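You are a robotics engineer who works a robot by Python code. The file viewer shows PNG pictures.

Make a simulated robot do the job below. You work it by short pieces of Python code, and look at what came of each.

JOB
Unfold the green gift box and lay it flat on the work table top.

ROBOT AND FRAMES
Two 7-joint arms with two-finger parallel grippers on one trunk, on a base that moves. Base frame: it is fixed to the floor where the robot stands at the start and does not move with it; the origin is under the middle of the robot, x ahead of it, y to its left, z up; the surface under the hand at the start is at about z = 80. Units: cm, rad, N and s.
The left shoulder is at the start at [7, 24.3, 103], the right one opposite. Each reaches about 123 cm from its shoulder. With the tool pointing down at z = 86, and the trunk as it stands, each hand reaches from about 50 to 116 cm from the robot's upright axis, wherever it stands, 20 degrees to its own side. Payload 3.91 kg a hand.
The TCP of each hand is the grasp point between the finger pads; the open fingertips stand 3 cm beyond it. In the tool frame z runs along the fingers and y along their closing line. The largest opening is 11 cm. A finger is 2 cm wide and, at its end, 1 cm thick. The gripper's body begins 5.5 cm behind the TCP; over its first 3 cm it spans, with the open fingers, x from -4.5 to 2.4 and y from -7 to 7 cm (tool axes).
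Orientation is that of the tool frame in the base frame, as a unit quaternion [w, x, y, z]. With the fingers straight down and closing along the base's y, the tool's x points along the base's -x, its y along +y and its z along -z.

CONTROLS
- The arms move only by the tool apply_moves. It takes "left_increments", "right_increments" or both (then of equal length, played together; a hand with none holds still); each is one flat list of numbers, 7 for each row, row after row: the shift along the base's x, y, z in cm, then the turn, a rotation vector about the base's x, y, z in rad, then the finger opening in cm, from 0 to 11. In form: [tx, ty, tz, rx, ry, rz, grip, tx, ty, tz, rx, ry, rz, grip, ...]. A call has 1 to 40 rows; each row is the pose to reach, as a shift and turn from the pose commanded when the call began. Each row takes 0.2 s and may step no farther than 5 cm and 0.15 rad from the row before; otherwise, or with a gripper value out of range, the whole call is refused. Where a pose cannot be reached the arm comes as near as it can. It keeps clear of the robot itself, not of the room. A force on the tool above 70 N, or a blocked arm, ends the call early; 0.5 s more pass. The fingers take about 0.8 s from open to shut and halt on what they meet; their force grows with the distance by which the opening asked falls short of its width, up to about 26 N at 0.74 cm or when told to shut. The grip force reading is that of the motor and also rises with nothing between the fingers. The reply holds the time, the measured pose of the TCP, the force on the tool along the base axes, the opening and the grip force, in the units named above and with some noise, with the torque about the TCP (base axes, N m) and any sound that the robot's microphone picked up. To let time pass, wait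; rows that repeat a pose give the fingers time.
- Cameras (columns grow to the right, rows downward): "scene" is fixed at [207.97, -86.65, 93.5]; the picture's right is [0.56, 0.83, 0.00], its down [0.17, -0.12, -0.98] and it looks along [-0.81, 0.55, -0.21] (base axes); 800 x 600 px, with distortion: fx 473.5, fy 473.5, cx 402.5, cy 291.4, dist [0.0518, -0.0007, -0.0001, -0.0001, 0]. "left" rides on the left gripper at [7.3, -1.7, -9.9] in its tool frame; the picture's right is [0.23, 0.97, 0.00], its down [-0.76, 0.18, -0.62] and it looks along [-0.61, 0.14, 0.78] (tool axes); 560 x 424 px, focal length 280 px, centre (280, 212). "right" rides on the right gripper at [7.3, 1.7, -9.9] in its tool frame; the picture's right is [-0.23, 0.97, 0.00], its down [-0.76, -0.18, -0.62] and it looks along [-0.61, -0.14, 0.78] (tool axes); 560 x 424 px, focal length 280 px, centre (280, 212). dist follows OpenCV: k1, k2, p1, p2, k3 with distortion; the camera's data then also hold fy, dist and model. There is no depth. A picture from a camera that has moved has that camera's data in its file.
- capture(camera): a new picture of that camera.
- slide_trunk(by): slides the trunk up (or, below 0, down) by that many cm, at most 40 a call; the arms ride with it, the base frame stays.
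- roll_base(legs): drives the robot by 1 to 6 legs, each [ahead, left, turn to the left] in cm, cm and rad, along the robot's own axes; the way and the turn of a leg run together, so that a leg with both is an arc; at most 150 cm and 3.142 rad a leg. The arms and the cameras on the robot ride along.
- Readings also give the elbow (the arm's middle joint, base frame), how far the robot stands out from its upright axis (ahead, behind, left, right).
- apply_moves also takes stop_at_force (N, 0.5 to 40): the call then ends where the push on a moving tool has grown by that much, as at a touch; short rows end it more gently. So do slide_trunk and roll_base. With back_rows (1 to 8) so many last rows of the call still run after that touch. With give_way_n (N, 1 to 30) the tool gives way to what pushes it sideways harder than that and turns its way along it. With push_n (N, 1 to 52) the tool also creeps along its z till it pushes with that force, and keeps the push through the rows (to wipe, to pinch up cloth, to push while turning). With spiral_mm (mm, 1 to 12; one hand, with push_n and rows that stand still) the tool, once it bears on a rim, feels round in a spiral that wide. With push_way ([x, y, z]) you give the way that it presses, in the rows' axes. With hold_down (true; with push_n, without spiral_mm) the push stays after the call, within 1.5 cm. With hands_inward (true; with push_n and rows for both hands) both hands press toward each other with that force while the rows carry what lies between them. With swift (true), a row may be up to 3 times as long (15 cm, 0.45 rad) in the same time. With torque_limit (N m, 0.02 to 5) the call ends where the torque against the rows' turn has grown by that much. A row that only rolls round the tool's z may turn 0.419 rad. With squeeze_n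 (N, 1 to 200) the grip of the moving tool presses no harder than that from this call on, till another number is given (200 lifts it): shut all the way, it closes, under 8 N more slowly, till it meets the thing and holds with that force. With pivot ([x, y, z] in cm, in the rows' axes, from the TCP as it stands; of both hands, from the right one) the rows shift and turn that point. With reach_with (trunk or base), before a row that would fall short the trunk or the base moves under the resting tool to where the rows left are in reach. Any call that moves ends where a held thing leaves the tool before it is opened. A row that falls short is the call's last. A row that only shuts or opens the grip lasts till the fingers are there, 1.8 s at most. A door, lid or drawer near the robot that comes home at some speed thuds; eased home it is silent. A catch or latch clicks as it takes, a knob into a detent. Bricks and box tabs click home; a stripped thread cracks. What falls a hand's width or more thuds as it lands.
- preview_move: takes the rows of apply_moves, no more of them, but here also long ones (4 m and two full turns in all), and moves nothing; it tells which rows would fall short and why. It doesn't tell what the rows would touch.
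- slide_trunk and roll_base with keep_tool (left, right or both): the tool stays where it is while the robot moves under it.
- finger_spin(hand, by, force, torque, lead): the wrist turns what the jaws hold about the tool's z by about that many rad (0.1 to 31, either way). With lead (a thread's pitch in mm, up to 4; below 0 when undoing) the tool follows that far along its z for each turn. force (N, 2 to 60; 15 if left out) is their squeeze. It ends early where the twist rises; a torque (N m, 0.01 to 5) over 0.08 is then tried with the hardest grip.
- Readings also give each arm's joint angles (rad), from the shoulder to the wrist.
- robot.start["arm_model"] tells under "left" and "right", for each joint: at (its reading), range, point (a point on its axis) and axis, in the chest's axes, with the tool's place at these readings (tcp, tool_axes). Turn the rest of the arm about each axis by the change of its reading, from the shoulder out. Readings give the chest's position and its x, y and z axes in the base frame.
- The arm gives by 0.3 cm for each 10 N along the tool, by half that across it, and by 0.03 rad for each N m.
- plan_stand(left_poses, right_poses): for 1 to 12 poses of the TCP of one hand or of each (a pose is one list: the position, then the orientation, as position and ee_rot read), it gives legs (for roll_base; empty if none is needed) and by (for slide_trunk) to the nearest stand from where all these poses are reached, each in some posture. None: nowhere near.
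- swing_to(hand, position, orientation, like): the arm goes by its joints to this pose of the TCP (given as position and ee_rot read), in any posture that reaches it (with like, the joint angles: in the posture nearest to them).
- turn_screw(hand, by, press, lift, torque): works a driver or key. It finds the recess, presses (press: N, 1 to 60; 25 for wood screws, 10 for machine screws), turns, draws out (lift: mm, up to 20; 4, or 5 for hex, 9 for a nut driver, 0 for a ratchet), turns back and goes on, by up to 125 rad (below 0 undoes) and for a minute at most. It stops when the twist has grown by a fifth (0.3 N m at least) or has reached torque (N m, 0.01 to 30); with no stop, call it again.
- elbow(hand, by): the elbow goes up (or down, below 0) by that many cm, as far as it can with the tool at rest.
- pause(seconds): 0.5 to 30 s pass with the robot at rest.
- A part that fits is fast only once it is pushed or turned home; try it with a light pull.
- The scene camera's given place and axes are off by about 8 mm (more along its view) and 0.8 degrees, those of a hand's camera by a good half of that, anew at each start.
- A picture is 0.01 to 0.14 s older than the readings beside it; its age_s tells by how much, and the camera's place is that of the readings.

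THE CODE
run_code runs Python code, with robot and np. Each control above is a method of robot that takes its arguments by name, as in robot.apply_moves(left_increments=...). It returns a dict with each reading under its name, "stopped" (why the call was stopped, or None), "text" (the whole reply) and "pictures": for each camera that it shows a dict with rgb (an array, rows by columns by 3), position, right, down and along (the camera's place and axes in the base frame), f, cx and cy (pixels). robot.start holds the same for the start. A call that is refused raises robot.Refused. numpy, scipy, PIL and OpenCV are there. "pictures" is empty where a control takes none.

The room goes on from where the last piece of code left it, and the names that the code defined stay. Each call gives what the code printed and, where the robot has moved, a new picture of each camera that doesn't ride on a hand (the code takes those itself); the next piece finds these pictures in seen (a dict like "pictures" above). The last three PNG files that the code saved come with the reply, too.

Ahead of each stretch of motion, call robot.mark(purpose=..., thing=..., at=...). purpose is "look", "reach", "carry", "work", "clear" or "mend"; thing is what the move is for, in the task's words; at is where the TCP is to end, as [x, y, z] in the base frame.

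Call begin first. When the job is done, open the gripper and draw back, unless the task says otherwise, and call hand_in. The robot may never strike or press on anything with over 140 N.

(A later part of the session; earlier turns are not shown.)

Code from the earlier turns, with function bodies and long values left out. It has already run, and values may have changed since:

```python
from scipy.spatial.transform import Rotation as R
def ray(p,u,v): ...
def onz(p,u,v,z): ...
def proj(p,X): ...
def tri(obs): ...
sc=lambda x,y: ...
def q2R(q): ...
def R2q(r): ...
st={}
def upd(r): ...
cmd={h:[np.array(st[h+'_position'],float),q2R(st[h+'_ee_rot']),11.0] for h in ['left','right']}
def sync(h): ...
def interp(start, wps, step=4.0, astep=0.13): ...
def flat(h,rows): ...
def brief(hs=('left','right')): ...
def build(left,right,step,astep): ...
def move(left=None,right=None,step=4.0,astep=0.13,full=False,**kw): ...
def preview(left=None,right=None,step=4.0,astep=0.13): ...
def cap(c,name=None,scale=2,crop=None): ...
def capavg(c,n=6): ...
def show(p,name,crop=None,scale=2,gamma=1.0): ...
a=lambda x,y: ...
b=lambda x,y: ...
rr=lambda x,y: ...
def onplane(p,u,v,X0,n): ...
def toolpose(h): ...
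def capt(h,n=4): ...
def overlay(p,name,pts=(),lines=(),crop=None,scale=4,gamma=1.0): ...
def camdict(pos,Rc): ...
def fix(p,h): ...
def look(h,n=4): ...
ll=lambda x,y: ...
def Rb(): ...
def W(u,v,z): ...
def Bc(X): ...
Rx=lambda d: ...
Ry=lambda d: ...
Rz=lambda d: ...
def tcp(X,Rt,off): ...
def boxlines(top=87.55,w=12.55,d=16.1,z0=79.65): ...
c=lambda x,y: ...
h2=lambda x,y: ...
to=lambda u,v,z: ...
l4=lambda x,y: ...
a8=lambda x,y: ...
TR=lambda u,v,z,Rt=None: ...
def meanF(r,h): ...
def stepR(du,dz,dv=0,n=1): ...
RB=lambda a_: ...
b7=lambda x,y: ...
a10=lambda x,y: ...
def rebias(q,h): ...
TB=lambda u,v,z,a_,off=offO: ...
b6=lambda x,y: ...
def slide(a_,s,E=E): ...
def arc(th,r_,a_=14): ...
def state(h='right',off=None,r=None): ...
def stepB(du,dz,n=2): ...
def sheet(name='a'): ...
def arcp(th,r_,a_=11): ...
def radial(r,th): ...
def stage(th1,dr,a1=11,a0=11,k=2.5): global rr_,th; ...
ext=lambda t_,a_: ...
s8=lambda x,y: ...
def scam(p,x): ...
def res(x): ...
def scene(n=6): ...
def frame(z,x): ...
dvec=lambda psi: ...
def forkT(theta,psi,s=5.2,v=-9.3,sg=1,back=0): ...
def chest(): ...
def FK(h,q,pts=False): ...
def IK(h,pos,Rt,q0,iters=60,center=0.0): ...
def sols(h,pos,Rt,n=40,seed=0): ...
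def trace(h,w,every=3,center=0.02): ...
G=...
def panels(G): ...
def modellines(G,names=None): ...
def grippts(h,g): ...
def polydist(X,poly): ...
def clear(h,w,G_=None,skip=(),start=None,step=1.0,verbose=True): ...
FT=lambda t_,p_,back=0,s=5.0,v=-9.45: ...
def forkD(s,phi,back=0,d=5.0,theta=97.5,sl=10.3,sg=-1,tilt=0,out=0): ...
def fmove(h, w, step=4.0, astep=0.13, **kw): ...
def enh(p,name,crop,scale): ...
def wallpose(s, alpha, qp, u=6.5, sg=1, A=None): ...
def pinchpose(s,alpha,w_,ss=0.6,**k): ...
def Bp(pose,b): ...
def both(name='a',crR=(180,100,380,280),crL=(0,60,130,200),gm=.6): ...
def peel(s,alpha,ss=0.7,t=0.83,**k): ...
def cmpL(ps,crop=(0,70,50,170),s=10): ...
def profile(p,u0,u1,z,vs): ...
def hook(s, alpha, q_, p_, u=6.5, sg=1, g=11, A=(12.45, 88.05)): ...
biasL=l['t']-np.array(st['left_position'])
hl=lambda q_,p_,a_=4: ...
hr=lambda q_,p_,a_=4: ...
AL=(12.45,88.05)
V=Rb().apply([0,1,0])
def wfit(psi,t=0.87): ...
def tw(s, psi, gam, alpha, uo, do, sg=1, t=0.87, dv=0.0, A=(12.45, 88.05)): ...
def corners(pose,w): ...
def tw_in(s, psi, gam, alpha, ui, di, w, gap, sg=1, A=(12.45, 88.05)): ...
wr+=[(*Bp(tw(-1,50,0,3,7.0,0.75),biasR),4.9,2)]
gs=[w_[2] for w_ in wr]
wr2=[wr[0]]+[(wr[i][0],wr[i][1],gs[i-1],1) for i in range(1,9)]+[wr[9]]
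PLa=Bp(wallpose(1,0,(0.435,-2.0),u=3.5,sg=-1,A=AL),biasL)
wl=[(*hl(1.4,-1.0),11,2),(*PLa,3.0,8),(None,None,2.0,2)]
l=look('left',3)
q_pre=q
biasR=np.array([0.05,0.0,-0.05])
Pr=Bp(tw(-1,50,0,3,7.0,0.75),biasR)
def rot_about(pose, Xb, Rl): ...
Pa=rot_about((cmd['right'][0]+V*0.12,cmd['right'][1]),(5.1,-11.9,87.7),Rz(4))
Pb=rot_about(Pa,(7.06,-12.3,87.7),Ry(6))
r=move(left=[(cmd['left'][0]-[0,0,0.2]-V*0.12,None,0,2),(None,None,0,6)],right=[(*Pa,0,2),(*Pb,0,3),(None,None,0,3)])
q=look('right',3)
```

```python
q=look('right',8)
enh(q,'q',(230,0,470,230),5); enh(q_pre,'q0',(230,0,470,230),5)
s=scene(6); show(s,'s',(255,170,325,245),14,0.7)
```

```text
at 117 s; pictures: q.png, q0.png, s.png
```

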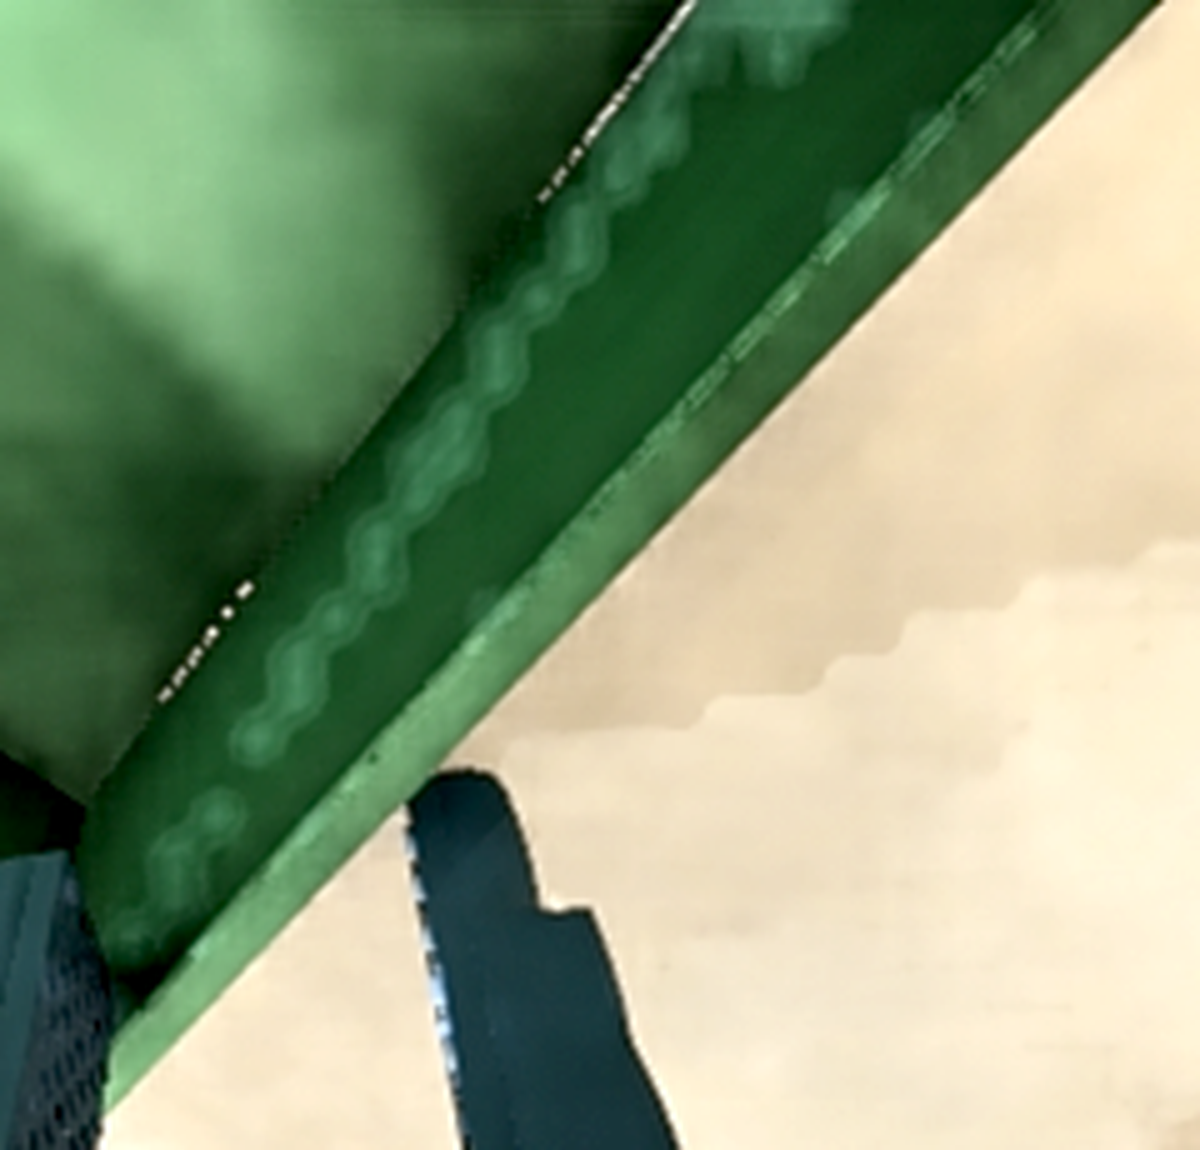

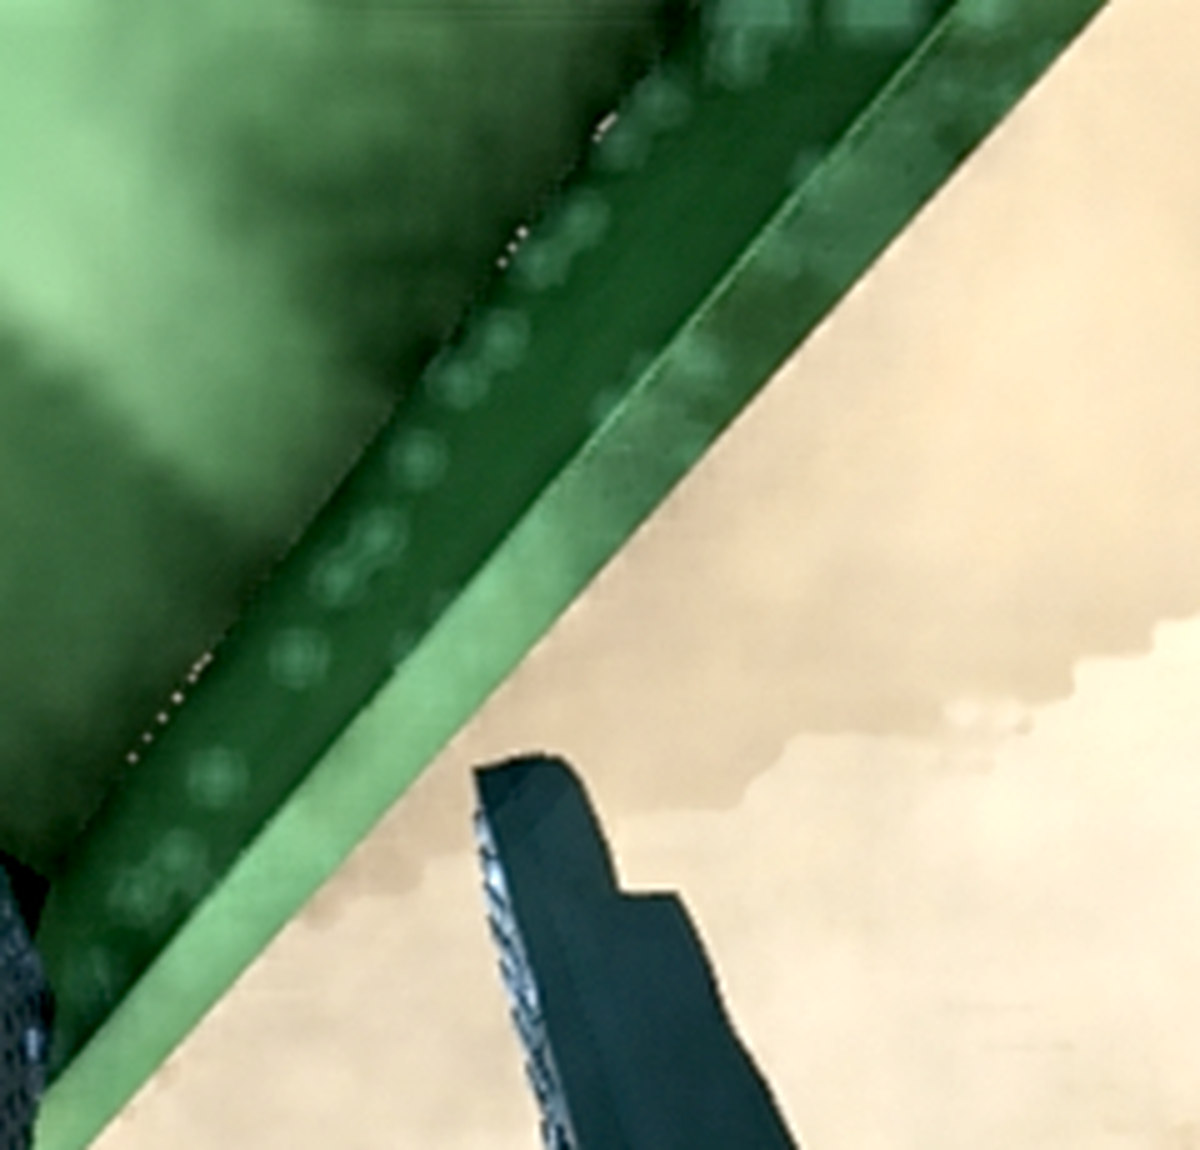

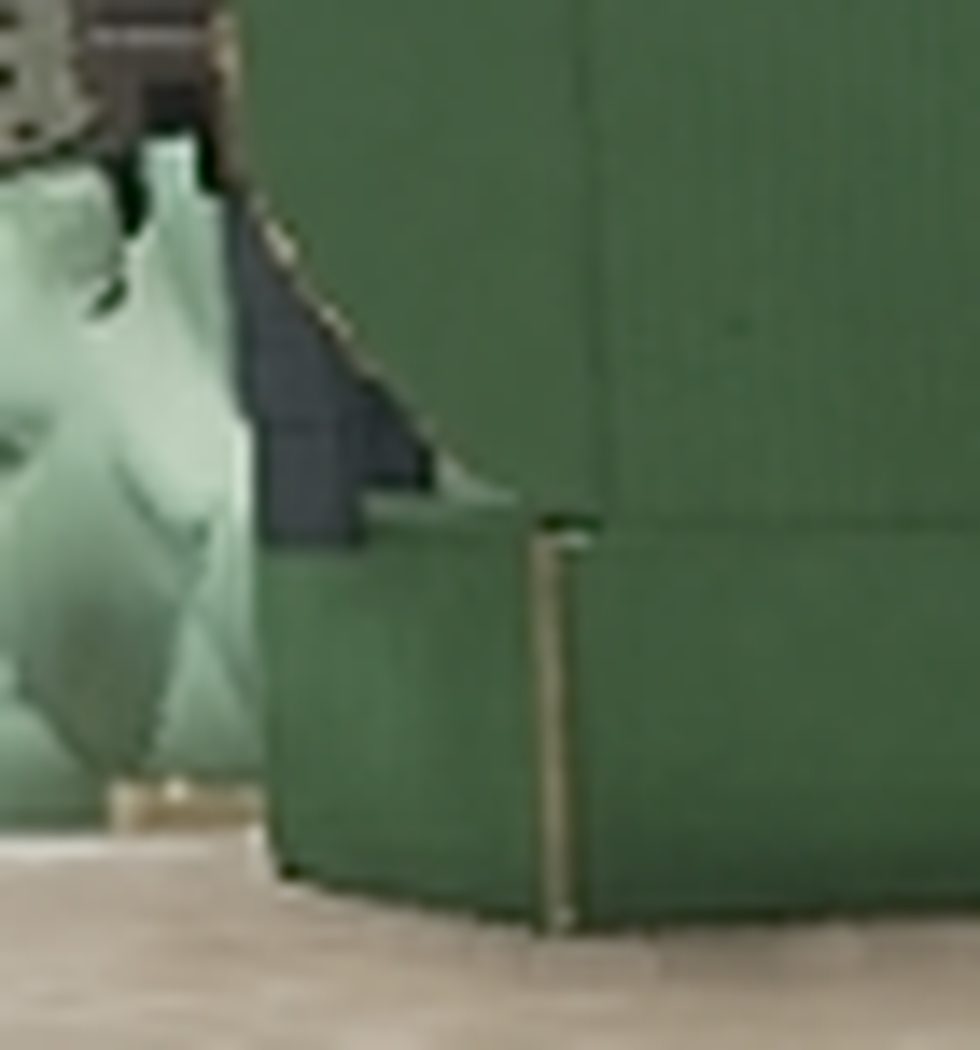

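```python
P_=(cmd['right'][0]-[0,0,0.2],cmd['right'][1])
P_=rot_about(P_,(7.1,-12.3,87.8),Ry(3)); P_=rot_about(P_,(5.1,-11.95,88.0),Rz(3)); P_=rot_about(P_,(5.1,-11.95,88.1),Rx(4))
r=move(right=[(*P_,0,4),(None,None,0,3)])
print(meanF(r,'left'),meanF(r,'right'),Rb().inv().apply(r['right_torque']))
q=look('right',6)
show(q,'q',None,2,0.8); enh(q,'q2',(230,0,470,230),5)
print(np.round(corners((np.array(r['right_position']),q2R(r['right_ee_rot'])),r['right_gripper_width']),2))
```

```text
t 118.3 rows 7
right pos [70.61, -36.52, 90.54] q [-0.081, 0.896, 0.436, -0.034] F [5.5, -1.2, 0.9] T [-0.34, -0.32, -1.98] w 3.5 ff 26.0
  >> left_mean force: [-5.69, -1.19, 9.37]
  >> right_mean force: [6.04, -0.45, 0.24]
  >> right joints allow a turn about the tool's z of: [3.665, -2.618]
[-5.66 -1.33  9.37] [ 6.05 -0.3   0.24] [-0.33 -0.33 -1.98]
[[  3.26 -11.79  87.88]
 [  4.46 -10.19  87.9 ]
 [  6.03 -13.85  87.27]
 [  7.22 -12.25  87.29]]
at 118 s; pictures: scene, q.png, q2.png
```

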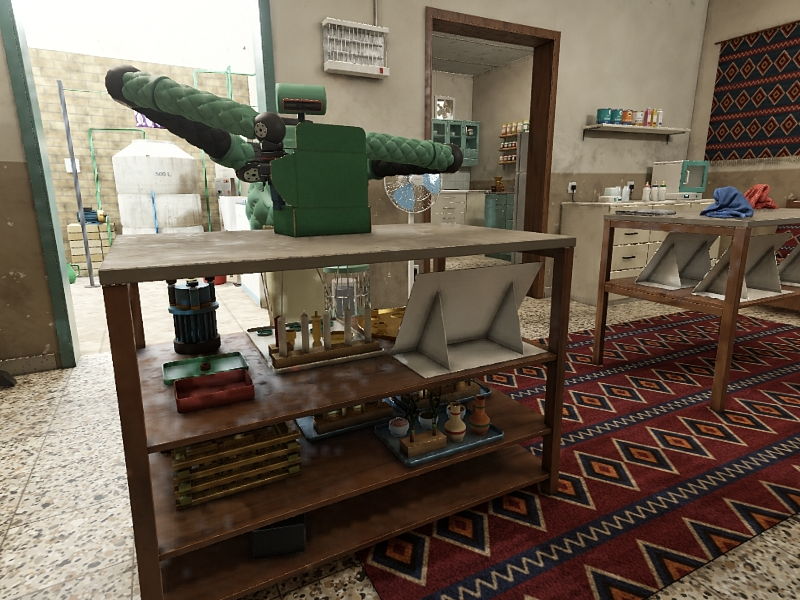

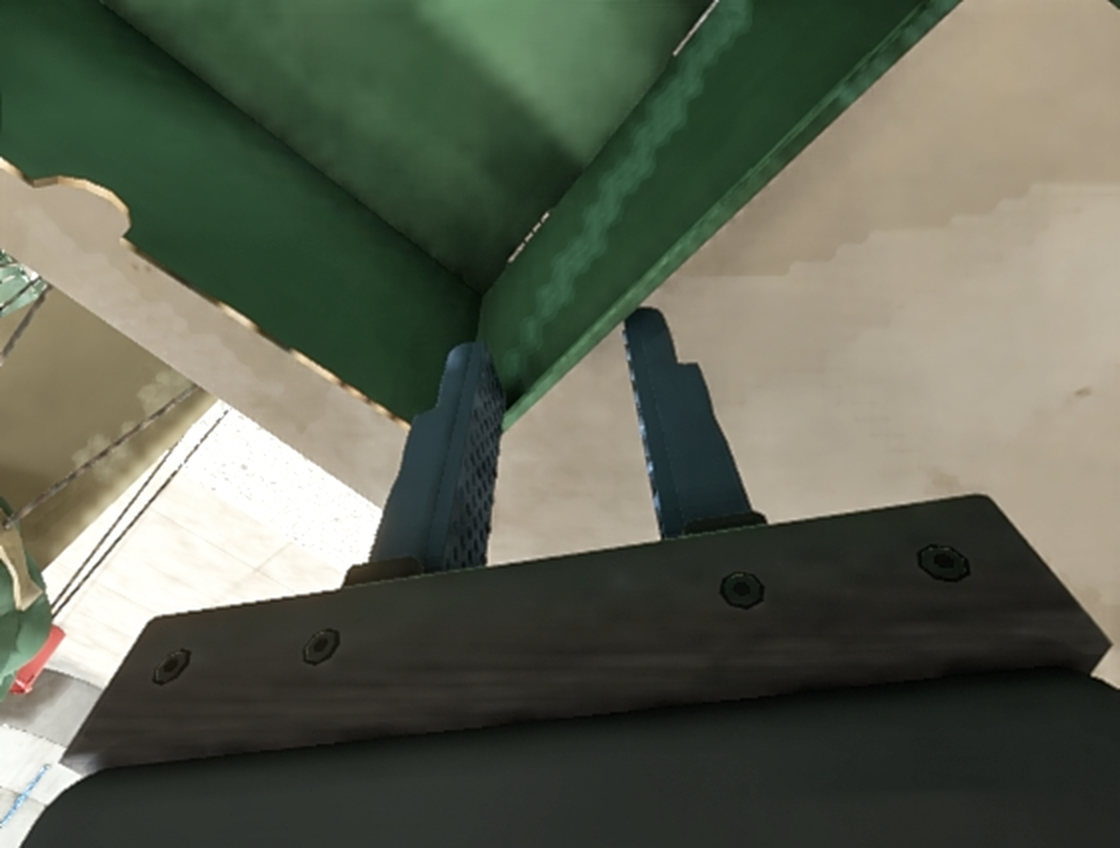

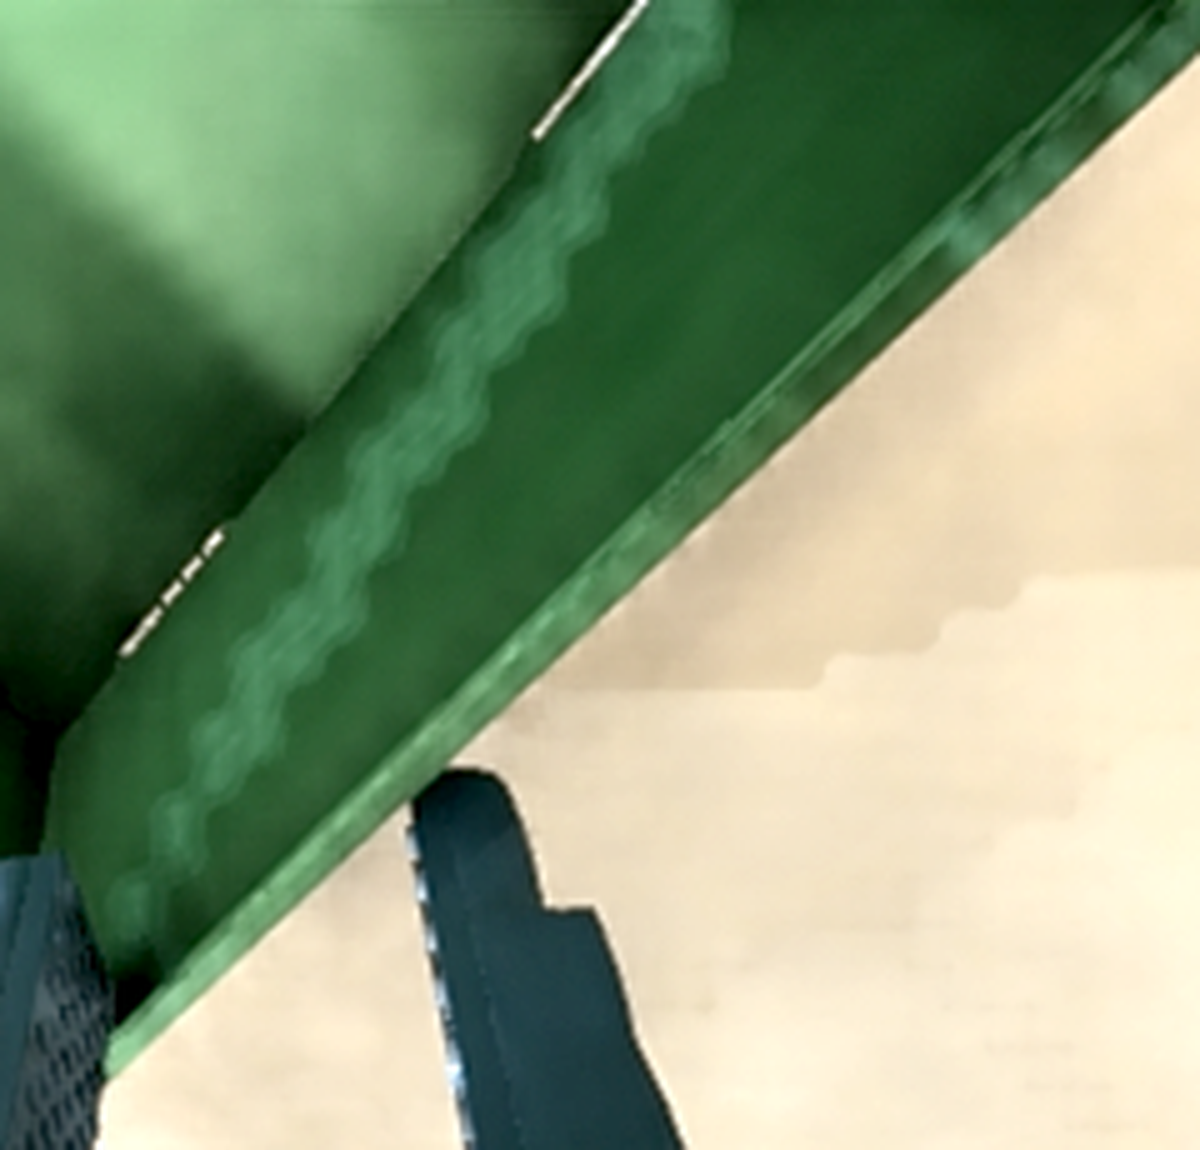

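```python
print(np.round(Bc(q['position']),2))
P_=(cmd['right'][0]+[0,0,0.1]-V*0.55,cmd['right'][1])
P_=rot_about(P_,(7.2,-12.3,87.5),Ry(2)); P_=rot_about(P_,(5.2,-12,88.0),Rz(1.5)); P_=rot_about(P_,(5.1,-11.9,88.4),Rx(4))
r=move(right=[(*P_,0,4),(None,None,0,3)],left=[(cmd['left'][0]+V*0.55,None,0,4),(None,None,0,3)])
print(meanF(r,'left'),meanF(r,'right'),Rb().inv().apply(r['right_torque']))
q=look('right',6)
show(q,'q',None,2,0.8); enh(q,'q2',(230,0,470,230),5)
print(np.round(corners((np.array(r['right_position']),q2R(r['right_ee_rot'])),r['right_gripper_width']),2))
```

```text
[ 12.96  -8.5  100.25]
t 119.8 rows 7
left pos [69.11, -11.75, 88.63] q [-0.002, 0.009, 1.0, -0.002] F [-4.8, -8.8, 8.9] T [-0.19, 0.0, 0.36] w 0.89 ff 25.7
right pos [70.56, -37.05, 90.84] q [-0.133, 0.878, 0.457, -0.047] F [2.1, 3.9, 4.1] T [0.1, 0.7, -1.25] w 3.49 ff 26.2
  >> left_mean force: [-4.82, -11.03, 8.81]
  >> right_mean force: [3.09, 6.36, 3.8]
  >> left joints allow a turn about the tool's z of: [1.222, -4.712]
  >> right joints allow a turn about the tool's z of: [3.665, -2.618]
[ -4.54 -11.15   8.81] [2.93 6.44 3.8 ] [ 0.08  0.7  -1.25]
[[  3.02 -12.24  88.4 ]
 [  4.14 -10.58  88.48]
 [  5.83 -14.08  87.44]
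 [  6.94 -12.42  87.52]]
at 120 s; pictures: scene, q.png, q2.png
```

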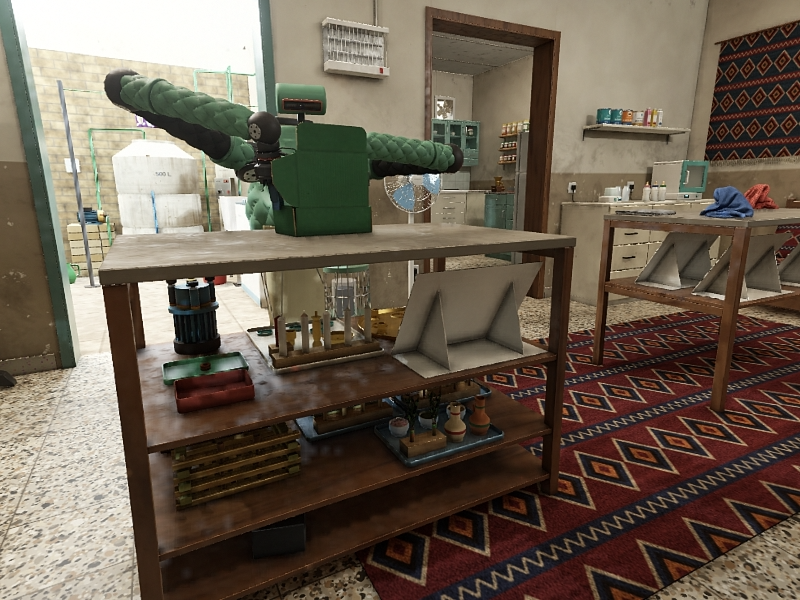

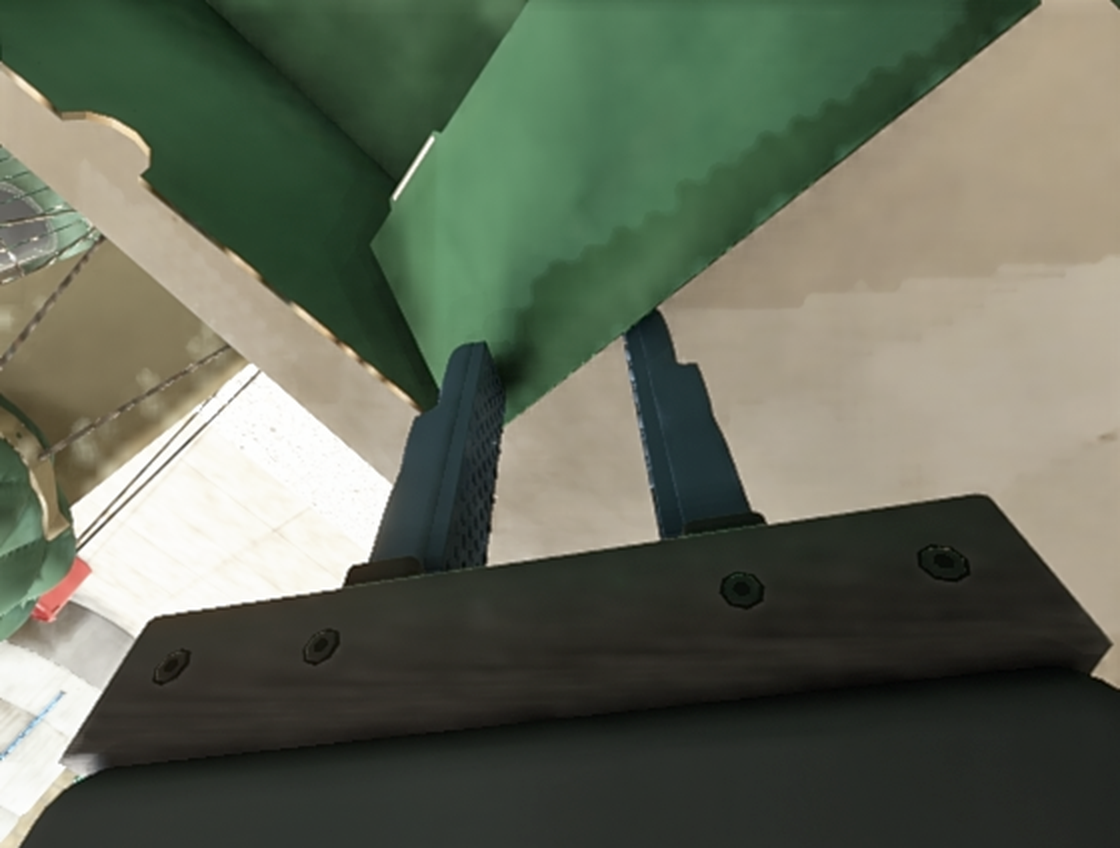

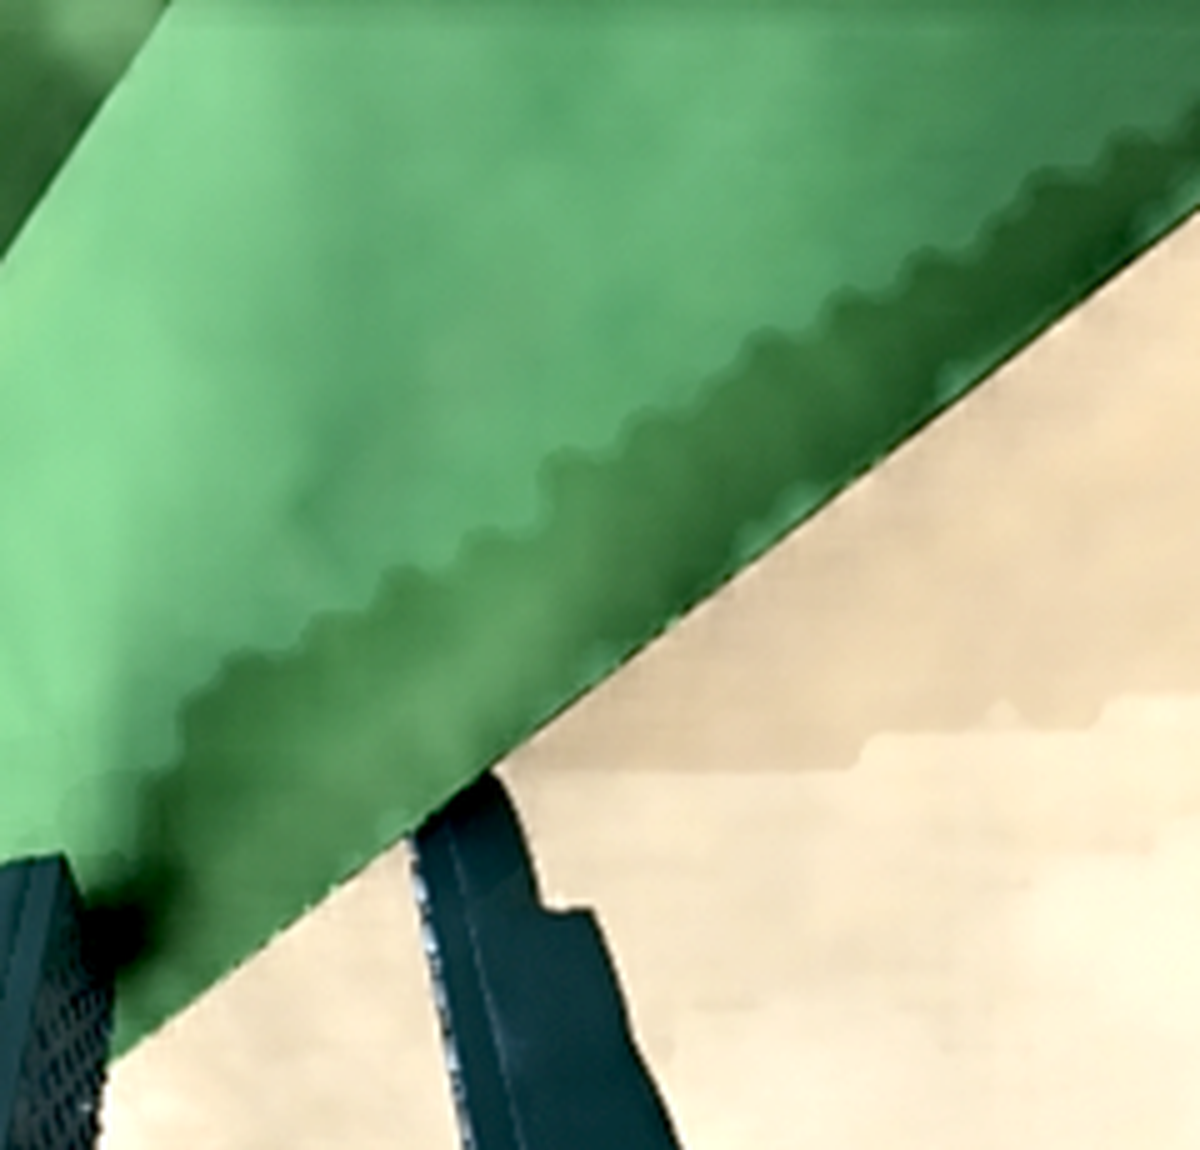

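```python
def onu(p,px,u,sc=2):
    o,d=ray(p,px[0]/sc-.5,px[1]/sc-.5); o=Bc(o); d=Rb().inv().apply(d); return o+d*(u-o[0])/d[0]
def onzb(p,px,z,sc=2):
    o,d=ray(p,px[0]/sc-.5,px[1]/sc-.5); o=Bc(o); d=Rb().inv().apply(d); return o+d*(z-o[2])/d[2]
def onv(p,px,v,sc=2):
    o,d=ray(p,px[0]/sc-.5,px[1]/sc-.5); o=Bc(o); d=Rb().inv().apply(d); return o+d*(v-o[1])/d[1]
for z in (81,81.5,82,82.5,83): print(z,[np.round(onzb(q,px,z),2).tolist() for px in [(370,245),(392,200),(435,132),(527,0)]])
print([np.round(onzb(q,px,88.7),2) for px in [(510,422),(1040,2)]])
print('floor/front',[np.round(onzb(q,px,80.33),2) for px in [(207,0),(390,178)]])
l=look('left',3); print([np.round(onzb(l,px,88.05),2) for px in [(590,230),(640,215)]]); show(l,'l',None,2,0.8)
s=scene(6); show(s,'s',(255,170,325,245),14,0.7)
```

```text
81 [[-2.39, -5.53, 81.0], [-0.01, -5.24, 81.0], [3.3, -5.14, 81.0], [8.38, -5.17, 81.0]]
81.5 [[-1.97, -5.63, 81.5], [0.34, -5.35, 81.5], [3.57, -5.25, 81.5], [8.51, -5.28, 81.5]]
82 [[-1.56, -5.73, 82.0], [0.69, -5.46, 82.0], [3.84, -5.36, 82.0], [8.65, -5.39, 82.0]]
82.5 [[-1.14, -5.83, 82.5], [1.05, -5.57, 82.5], [4.1, -5.47, 82.5], [8.78, -5.5, 82.5]]
83 [[-0.73, -5.93, 83.0], [1.4, -5.67, 83.0], [4.37, -5.58, 83.0], [8.92, -5.61, 83.0]]
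[array([  2.77, -12.84,  88.7 ]), array([ 15.83, -12.44,  88.7 ])]
floor/front [array([ 0.06,  3.4 , 80.33]), array([ 0.19, -4.59, 80.33])]
[array([-0.28, 11.78, 88.05]), array([-0.75, 12.58, 88.05])]
at 123 s; pictures: l.png, s.png
```

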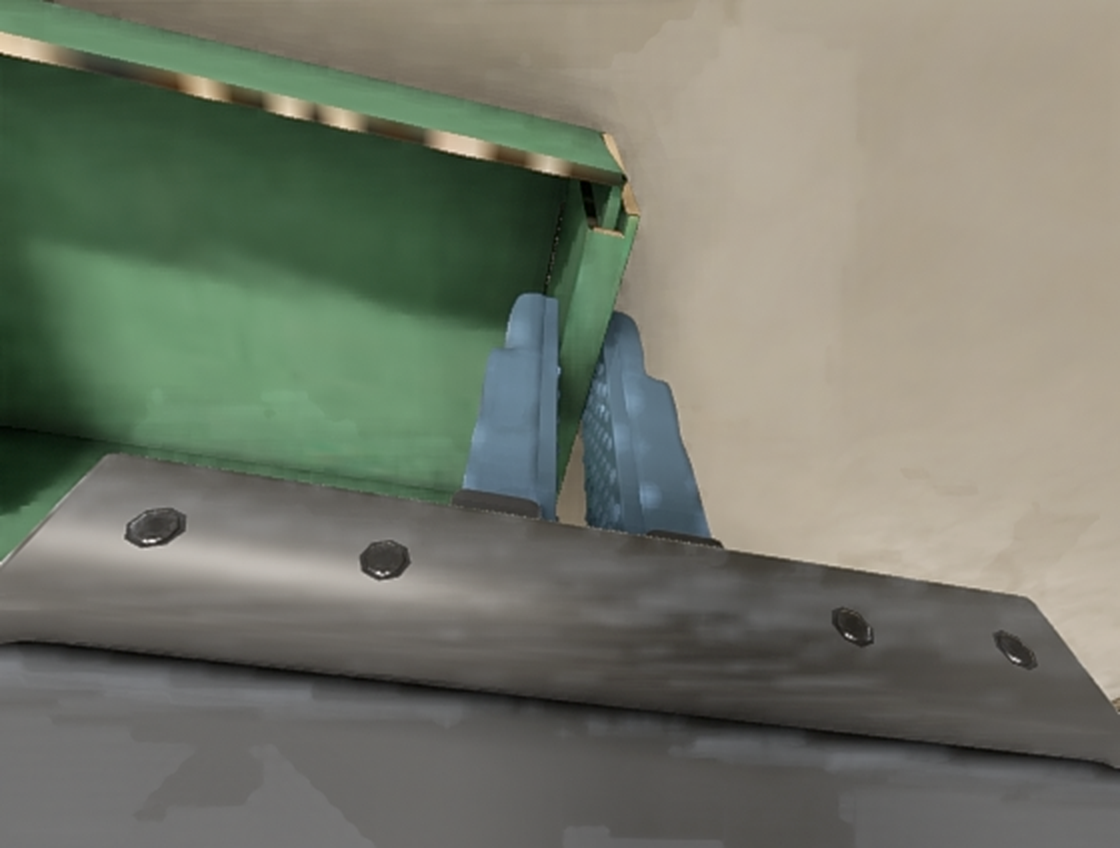

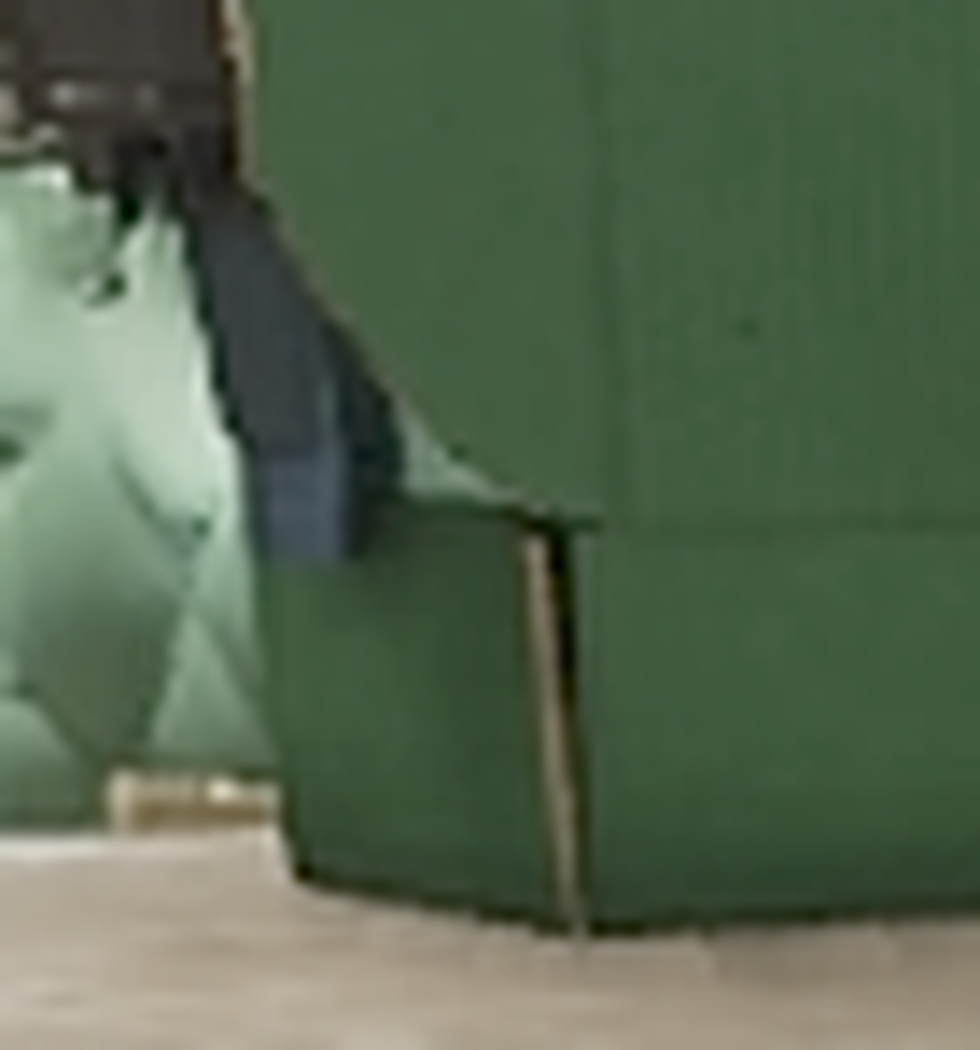

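```python
q=look('right',3); show(q,'q',None,2,0.8); brief()
print(np.round(corners((np.array(st['right_position']),q2R(st['right_ee_rot'])),st['right_gripper_width']),2))
```

```text
left pos [69.11, -11.75, 88.63] q [-0.002, 0.009, 1.0, -0.002] F [-4.8, -8.8, 8.9] T [-0.19, 0.0, 0.36] w 0.89 ff 25.7
right pos [70.56, -37.05, 90.84] q [-0.133, 0.878, 0.457, -0.047] F [2.1, 3.9, 4.1] T [0.1, 0.7, -1.25] w 3.49 ff 26.2
[[  3.02 -12.24  88.4 ]
 [  4.14 -10.58  88.48]
 [  5.83 -14.08  87.44]
 [  6.94 -12.42  87.52]]
at 125 s; pictures: q.png
```

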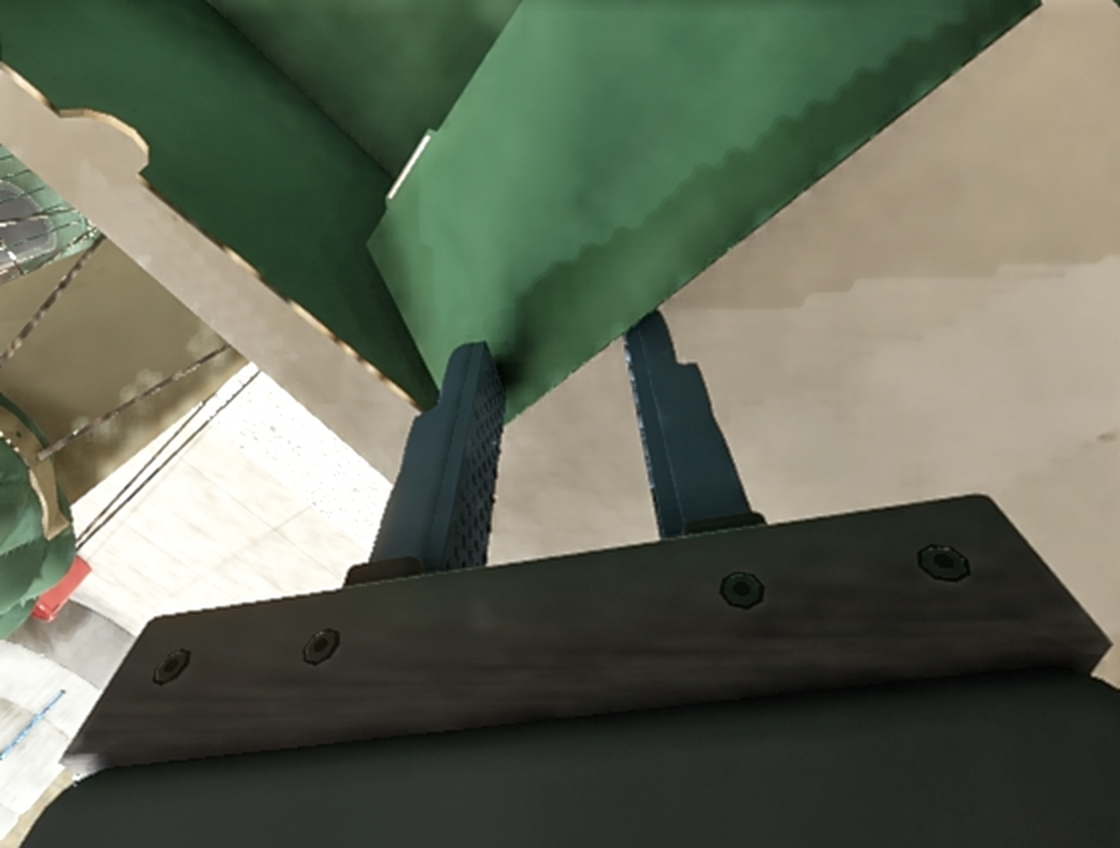

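```python
AV={-1:12.3,1:12.3}
def side(s,lam,xz,w,u=8,pit=-8,sg=1,ref='in'):
    # lam>0: hand's top leans inward. xz: (outward of the floor crease, above 80.2) of the inner pad's tip ('in'), outer pad's tip ('out') or their middle
    Rl=R.from_euler('x',s*lam,degrees=True)*R.from_euler('y',pit,degrees=True)
    z=Rl.apply([0,0,-1]); xf=Rl.apply([1,0,0]); yo=Rl.apply([0,s,0])
    T=np.array([u,s*(AV[s]+xz[0]),80.2+xz[1]])+yo*w/2*{'in':1,'mid':0,'out':-1}[ref]
    return (W(*(T-3*z)),frame(z,sg*xf),w)
G.update(outR=88,s1R=-20,s2R=142)
pre=side(-1,25,(-9.0,7.5),11)
print(pre[0],np.round(corners(pre[:2],11),2))
p_=cmd['right'][0]; r_=cmd['right'][1]
wr=[(p_+V*0.55,r_,6.0,2),(p_+V*0.55+[0,0,2.2],r_,8.0,2),(*pre,9)]
clear('right',wr); preview(right=wr+[(*side(-1,25,(-6.0,2.8),11),3)])
```

```text
[ 72.68 -31.24  92.72] [[  7.01  -3.36  87.57]
 [  8.99  -3.24  87.83]
 [  7.01 -13.33  92.22]
 [  8.99 -13.21  92.47]]
right {'lid': (np.float64(1.77), 0.04, [9.3, 3.9, -13.0]), 'tuck': (np.float64(1.9), 0.12, [9.3, 3.9, -13.0]), 'front': (np.float64(1.58), 0.08, [-1.0, -4.0, 3.0]), 'earBR': (np.float64(1.12), 0.08, [1.0, 4.0, 3.0]), 'earFR': (np.float64(-0.02), 0.04, [1.0, 1.5, 3.0]), 'outR': (np.float64(-0.14), 0.04, [1.0, 2.5, 3.0]), 'stripR': (np.float64(-0.14), 0.04, [1.0, 2.5, 1.5]), 'innerR': (np.float64(-0.14), 0.04, [1.0, 2.5, 1.5])}
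every row is in reach
at 127 s; pictures: scene
```

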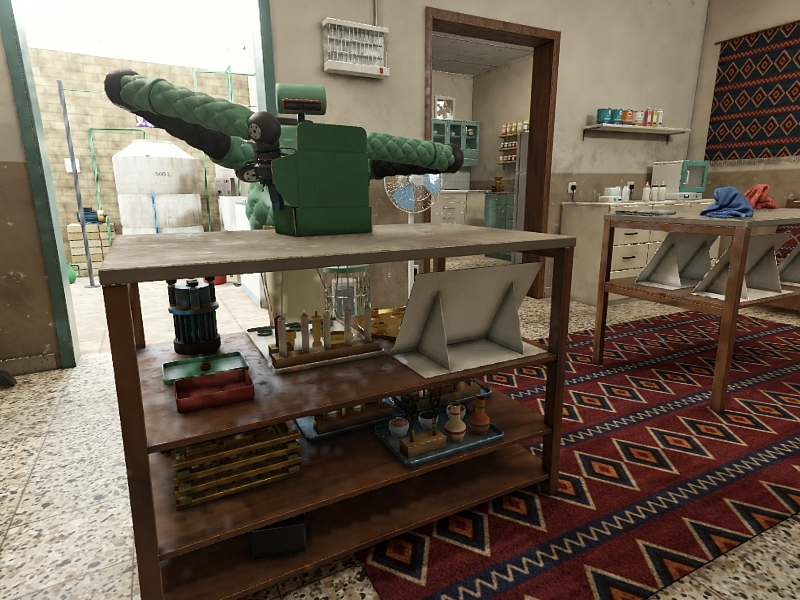

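```python
robot.mark(purpose='reach',thing='free edge of the right inner panel',at=list(side(-1,25,(-6.0,2.8),11)[0]))
pre=side(-1,17,(-8.3,7.3),11)
wr=[(p_+V*0.4,r_,6.5,3),(p_+V*0.4+[0,0,2.2],r_,8.5,2),(*pre,8)]
r=move(right=wr,left=[(cmd['left'][0]-V*0.55,None,0,3)])
q=look('right',3); show(q,'q',None,2,0.8)
l=look('left',3); show(l,'l',None,2,0.8)
```

```text
t 130.3 rows 14
left pos [69.17, -12.21, 88.65] q [-0.002, 0.013, 1.0, 0.003] F [1.0, 2.0, 9.9] T [0.02, 0.25, 0.0] w 0.87 ff 25.6
right pos [72.84, -32.74, 91.99] q [0.152, 0.986, -0.002, 0.07] F [-0.1, 0.0, -0.5] T [0.02, 0.02, -0.01] w 11.01 ff 0.0
  >> left joints allow a turn about the tool's z of: [1.222, -4.712]
  >> right joints allow a turn about the tool's z of: [1.92, -3.84]
at 130 s; pictures: scene, q.png, l.png
```

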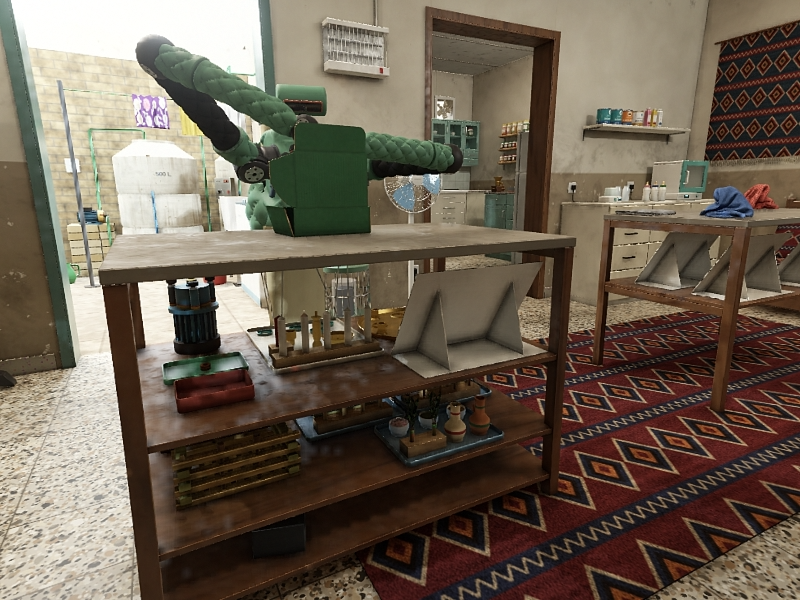

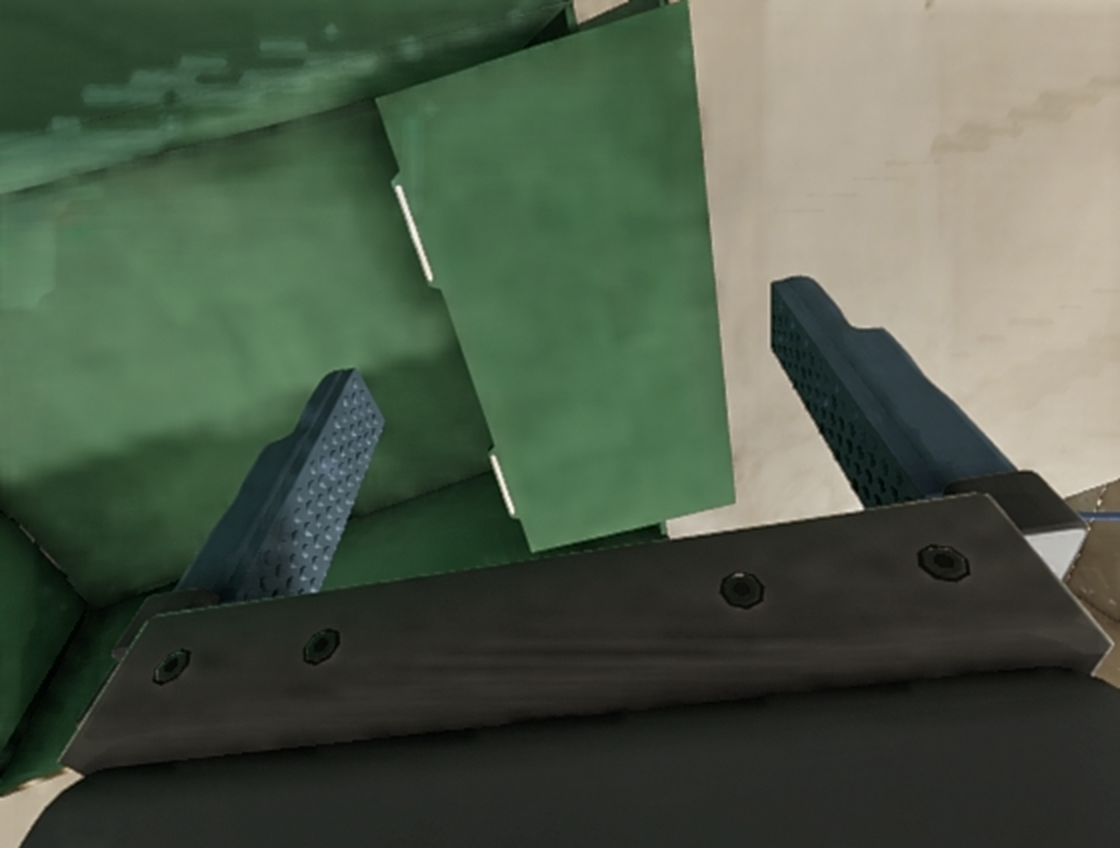

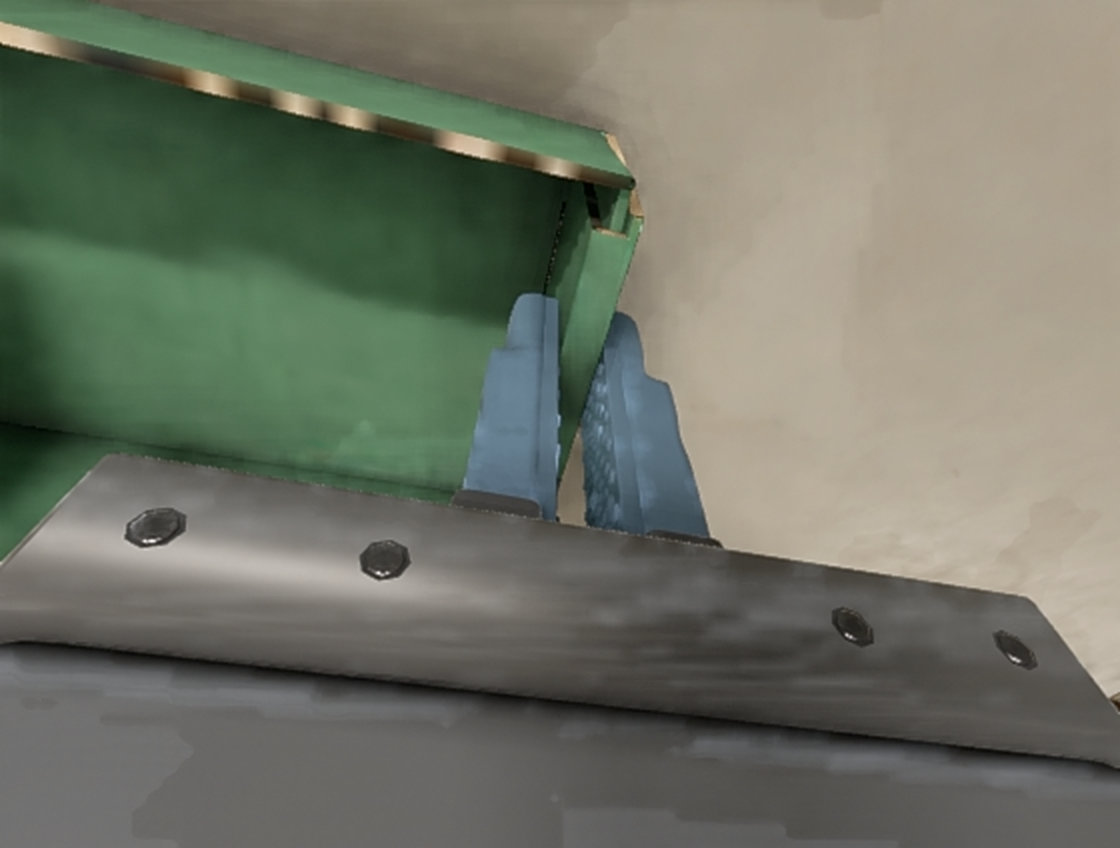

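```python
for z in (85,85.5,86,86.5,87): 
    a,b=onzb(q,(532,552),z),onzb(q,(375,99),z); print('free',z,np.round(a,2),np.round(b,2),round(np.linalg.norm(a-b),2))
for z in (88,88.3,88.6):
    a,b=onzb(q,(734,501),z),onzb(q,(688,2),z); print('C',z,np.round(a,2),np.round(b,2),round(np.linalg.norm(a-b),2))
print('floor',[np.round(onzb(q,px,80.33),2) for px in [(88,607),(490,473),(370,100),(0,195)]])
print('ear',[np.round(onzb(q,px,87.6),2) for px in [(570,5),(575,30),(664,522),(664,536)]])
print([np.round(onzb(l,px,88.05),2) for px in [(594,232),(643,218)]])
enh(q,'q2',(250,0,370,50),10)
s=scene(6); show(s,'s',(255,170,325,245),14,0.7)
```

```text
free 85 [-1.37 -7.15 85.  ] [15.26 -7.04 85.  ] 16.63
free 85.5 [-0.94 -7.15 85.5 ] [15.23 -7.05 85.5 ] 16.17
free 86 [-0.51 -7.15 86.  ] [15.19 -7.05 86.  ] 15.71
free 86.5 [-0.09 -7.15 86.5 ] [15.16 -7.05 86.5 ] 15.25
free 87 [ 0.34 -7.15 87.  ] [15.13 -7.05 87.  ] 14.79
C 88 [  0.16 -14.79  88.  ] [ 15.42 -14.8   88.  ] 15.25
C 88.3 [  0.44 -14.64  88.3 ] [ 15.39 -14.64  88.3 ] 14.95
C 88.6 [  0.72 -14.48  88.6 ] [ 15.36 -14.49  88.6 ] 14.64
floor [array([ 0.25, 11.58, 80.33]), array([ 0.05, -6.48, 80.33]), array([15.58, -6.86, 80.33]), array([15.53,  4.94, 80.33])]
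ear [array([ 15.94, -12.04,  87.6 ]), array([ 15.45, -12.05,  87.6 ]), array([  0.03, -12.12,  87.6 ]), array([ -0.63, -12.03,  87.6 ])]
[array([ 0.01, 11.56, 88.05]), array([-0.44, 12.37, 88.05])]
at 130 s; pictures: q2.png, s.png
```

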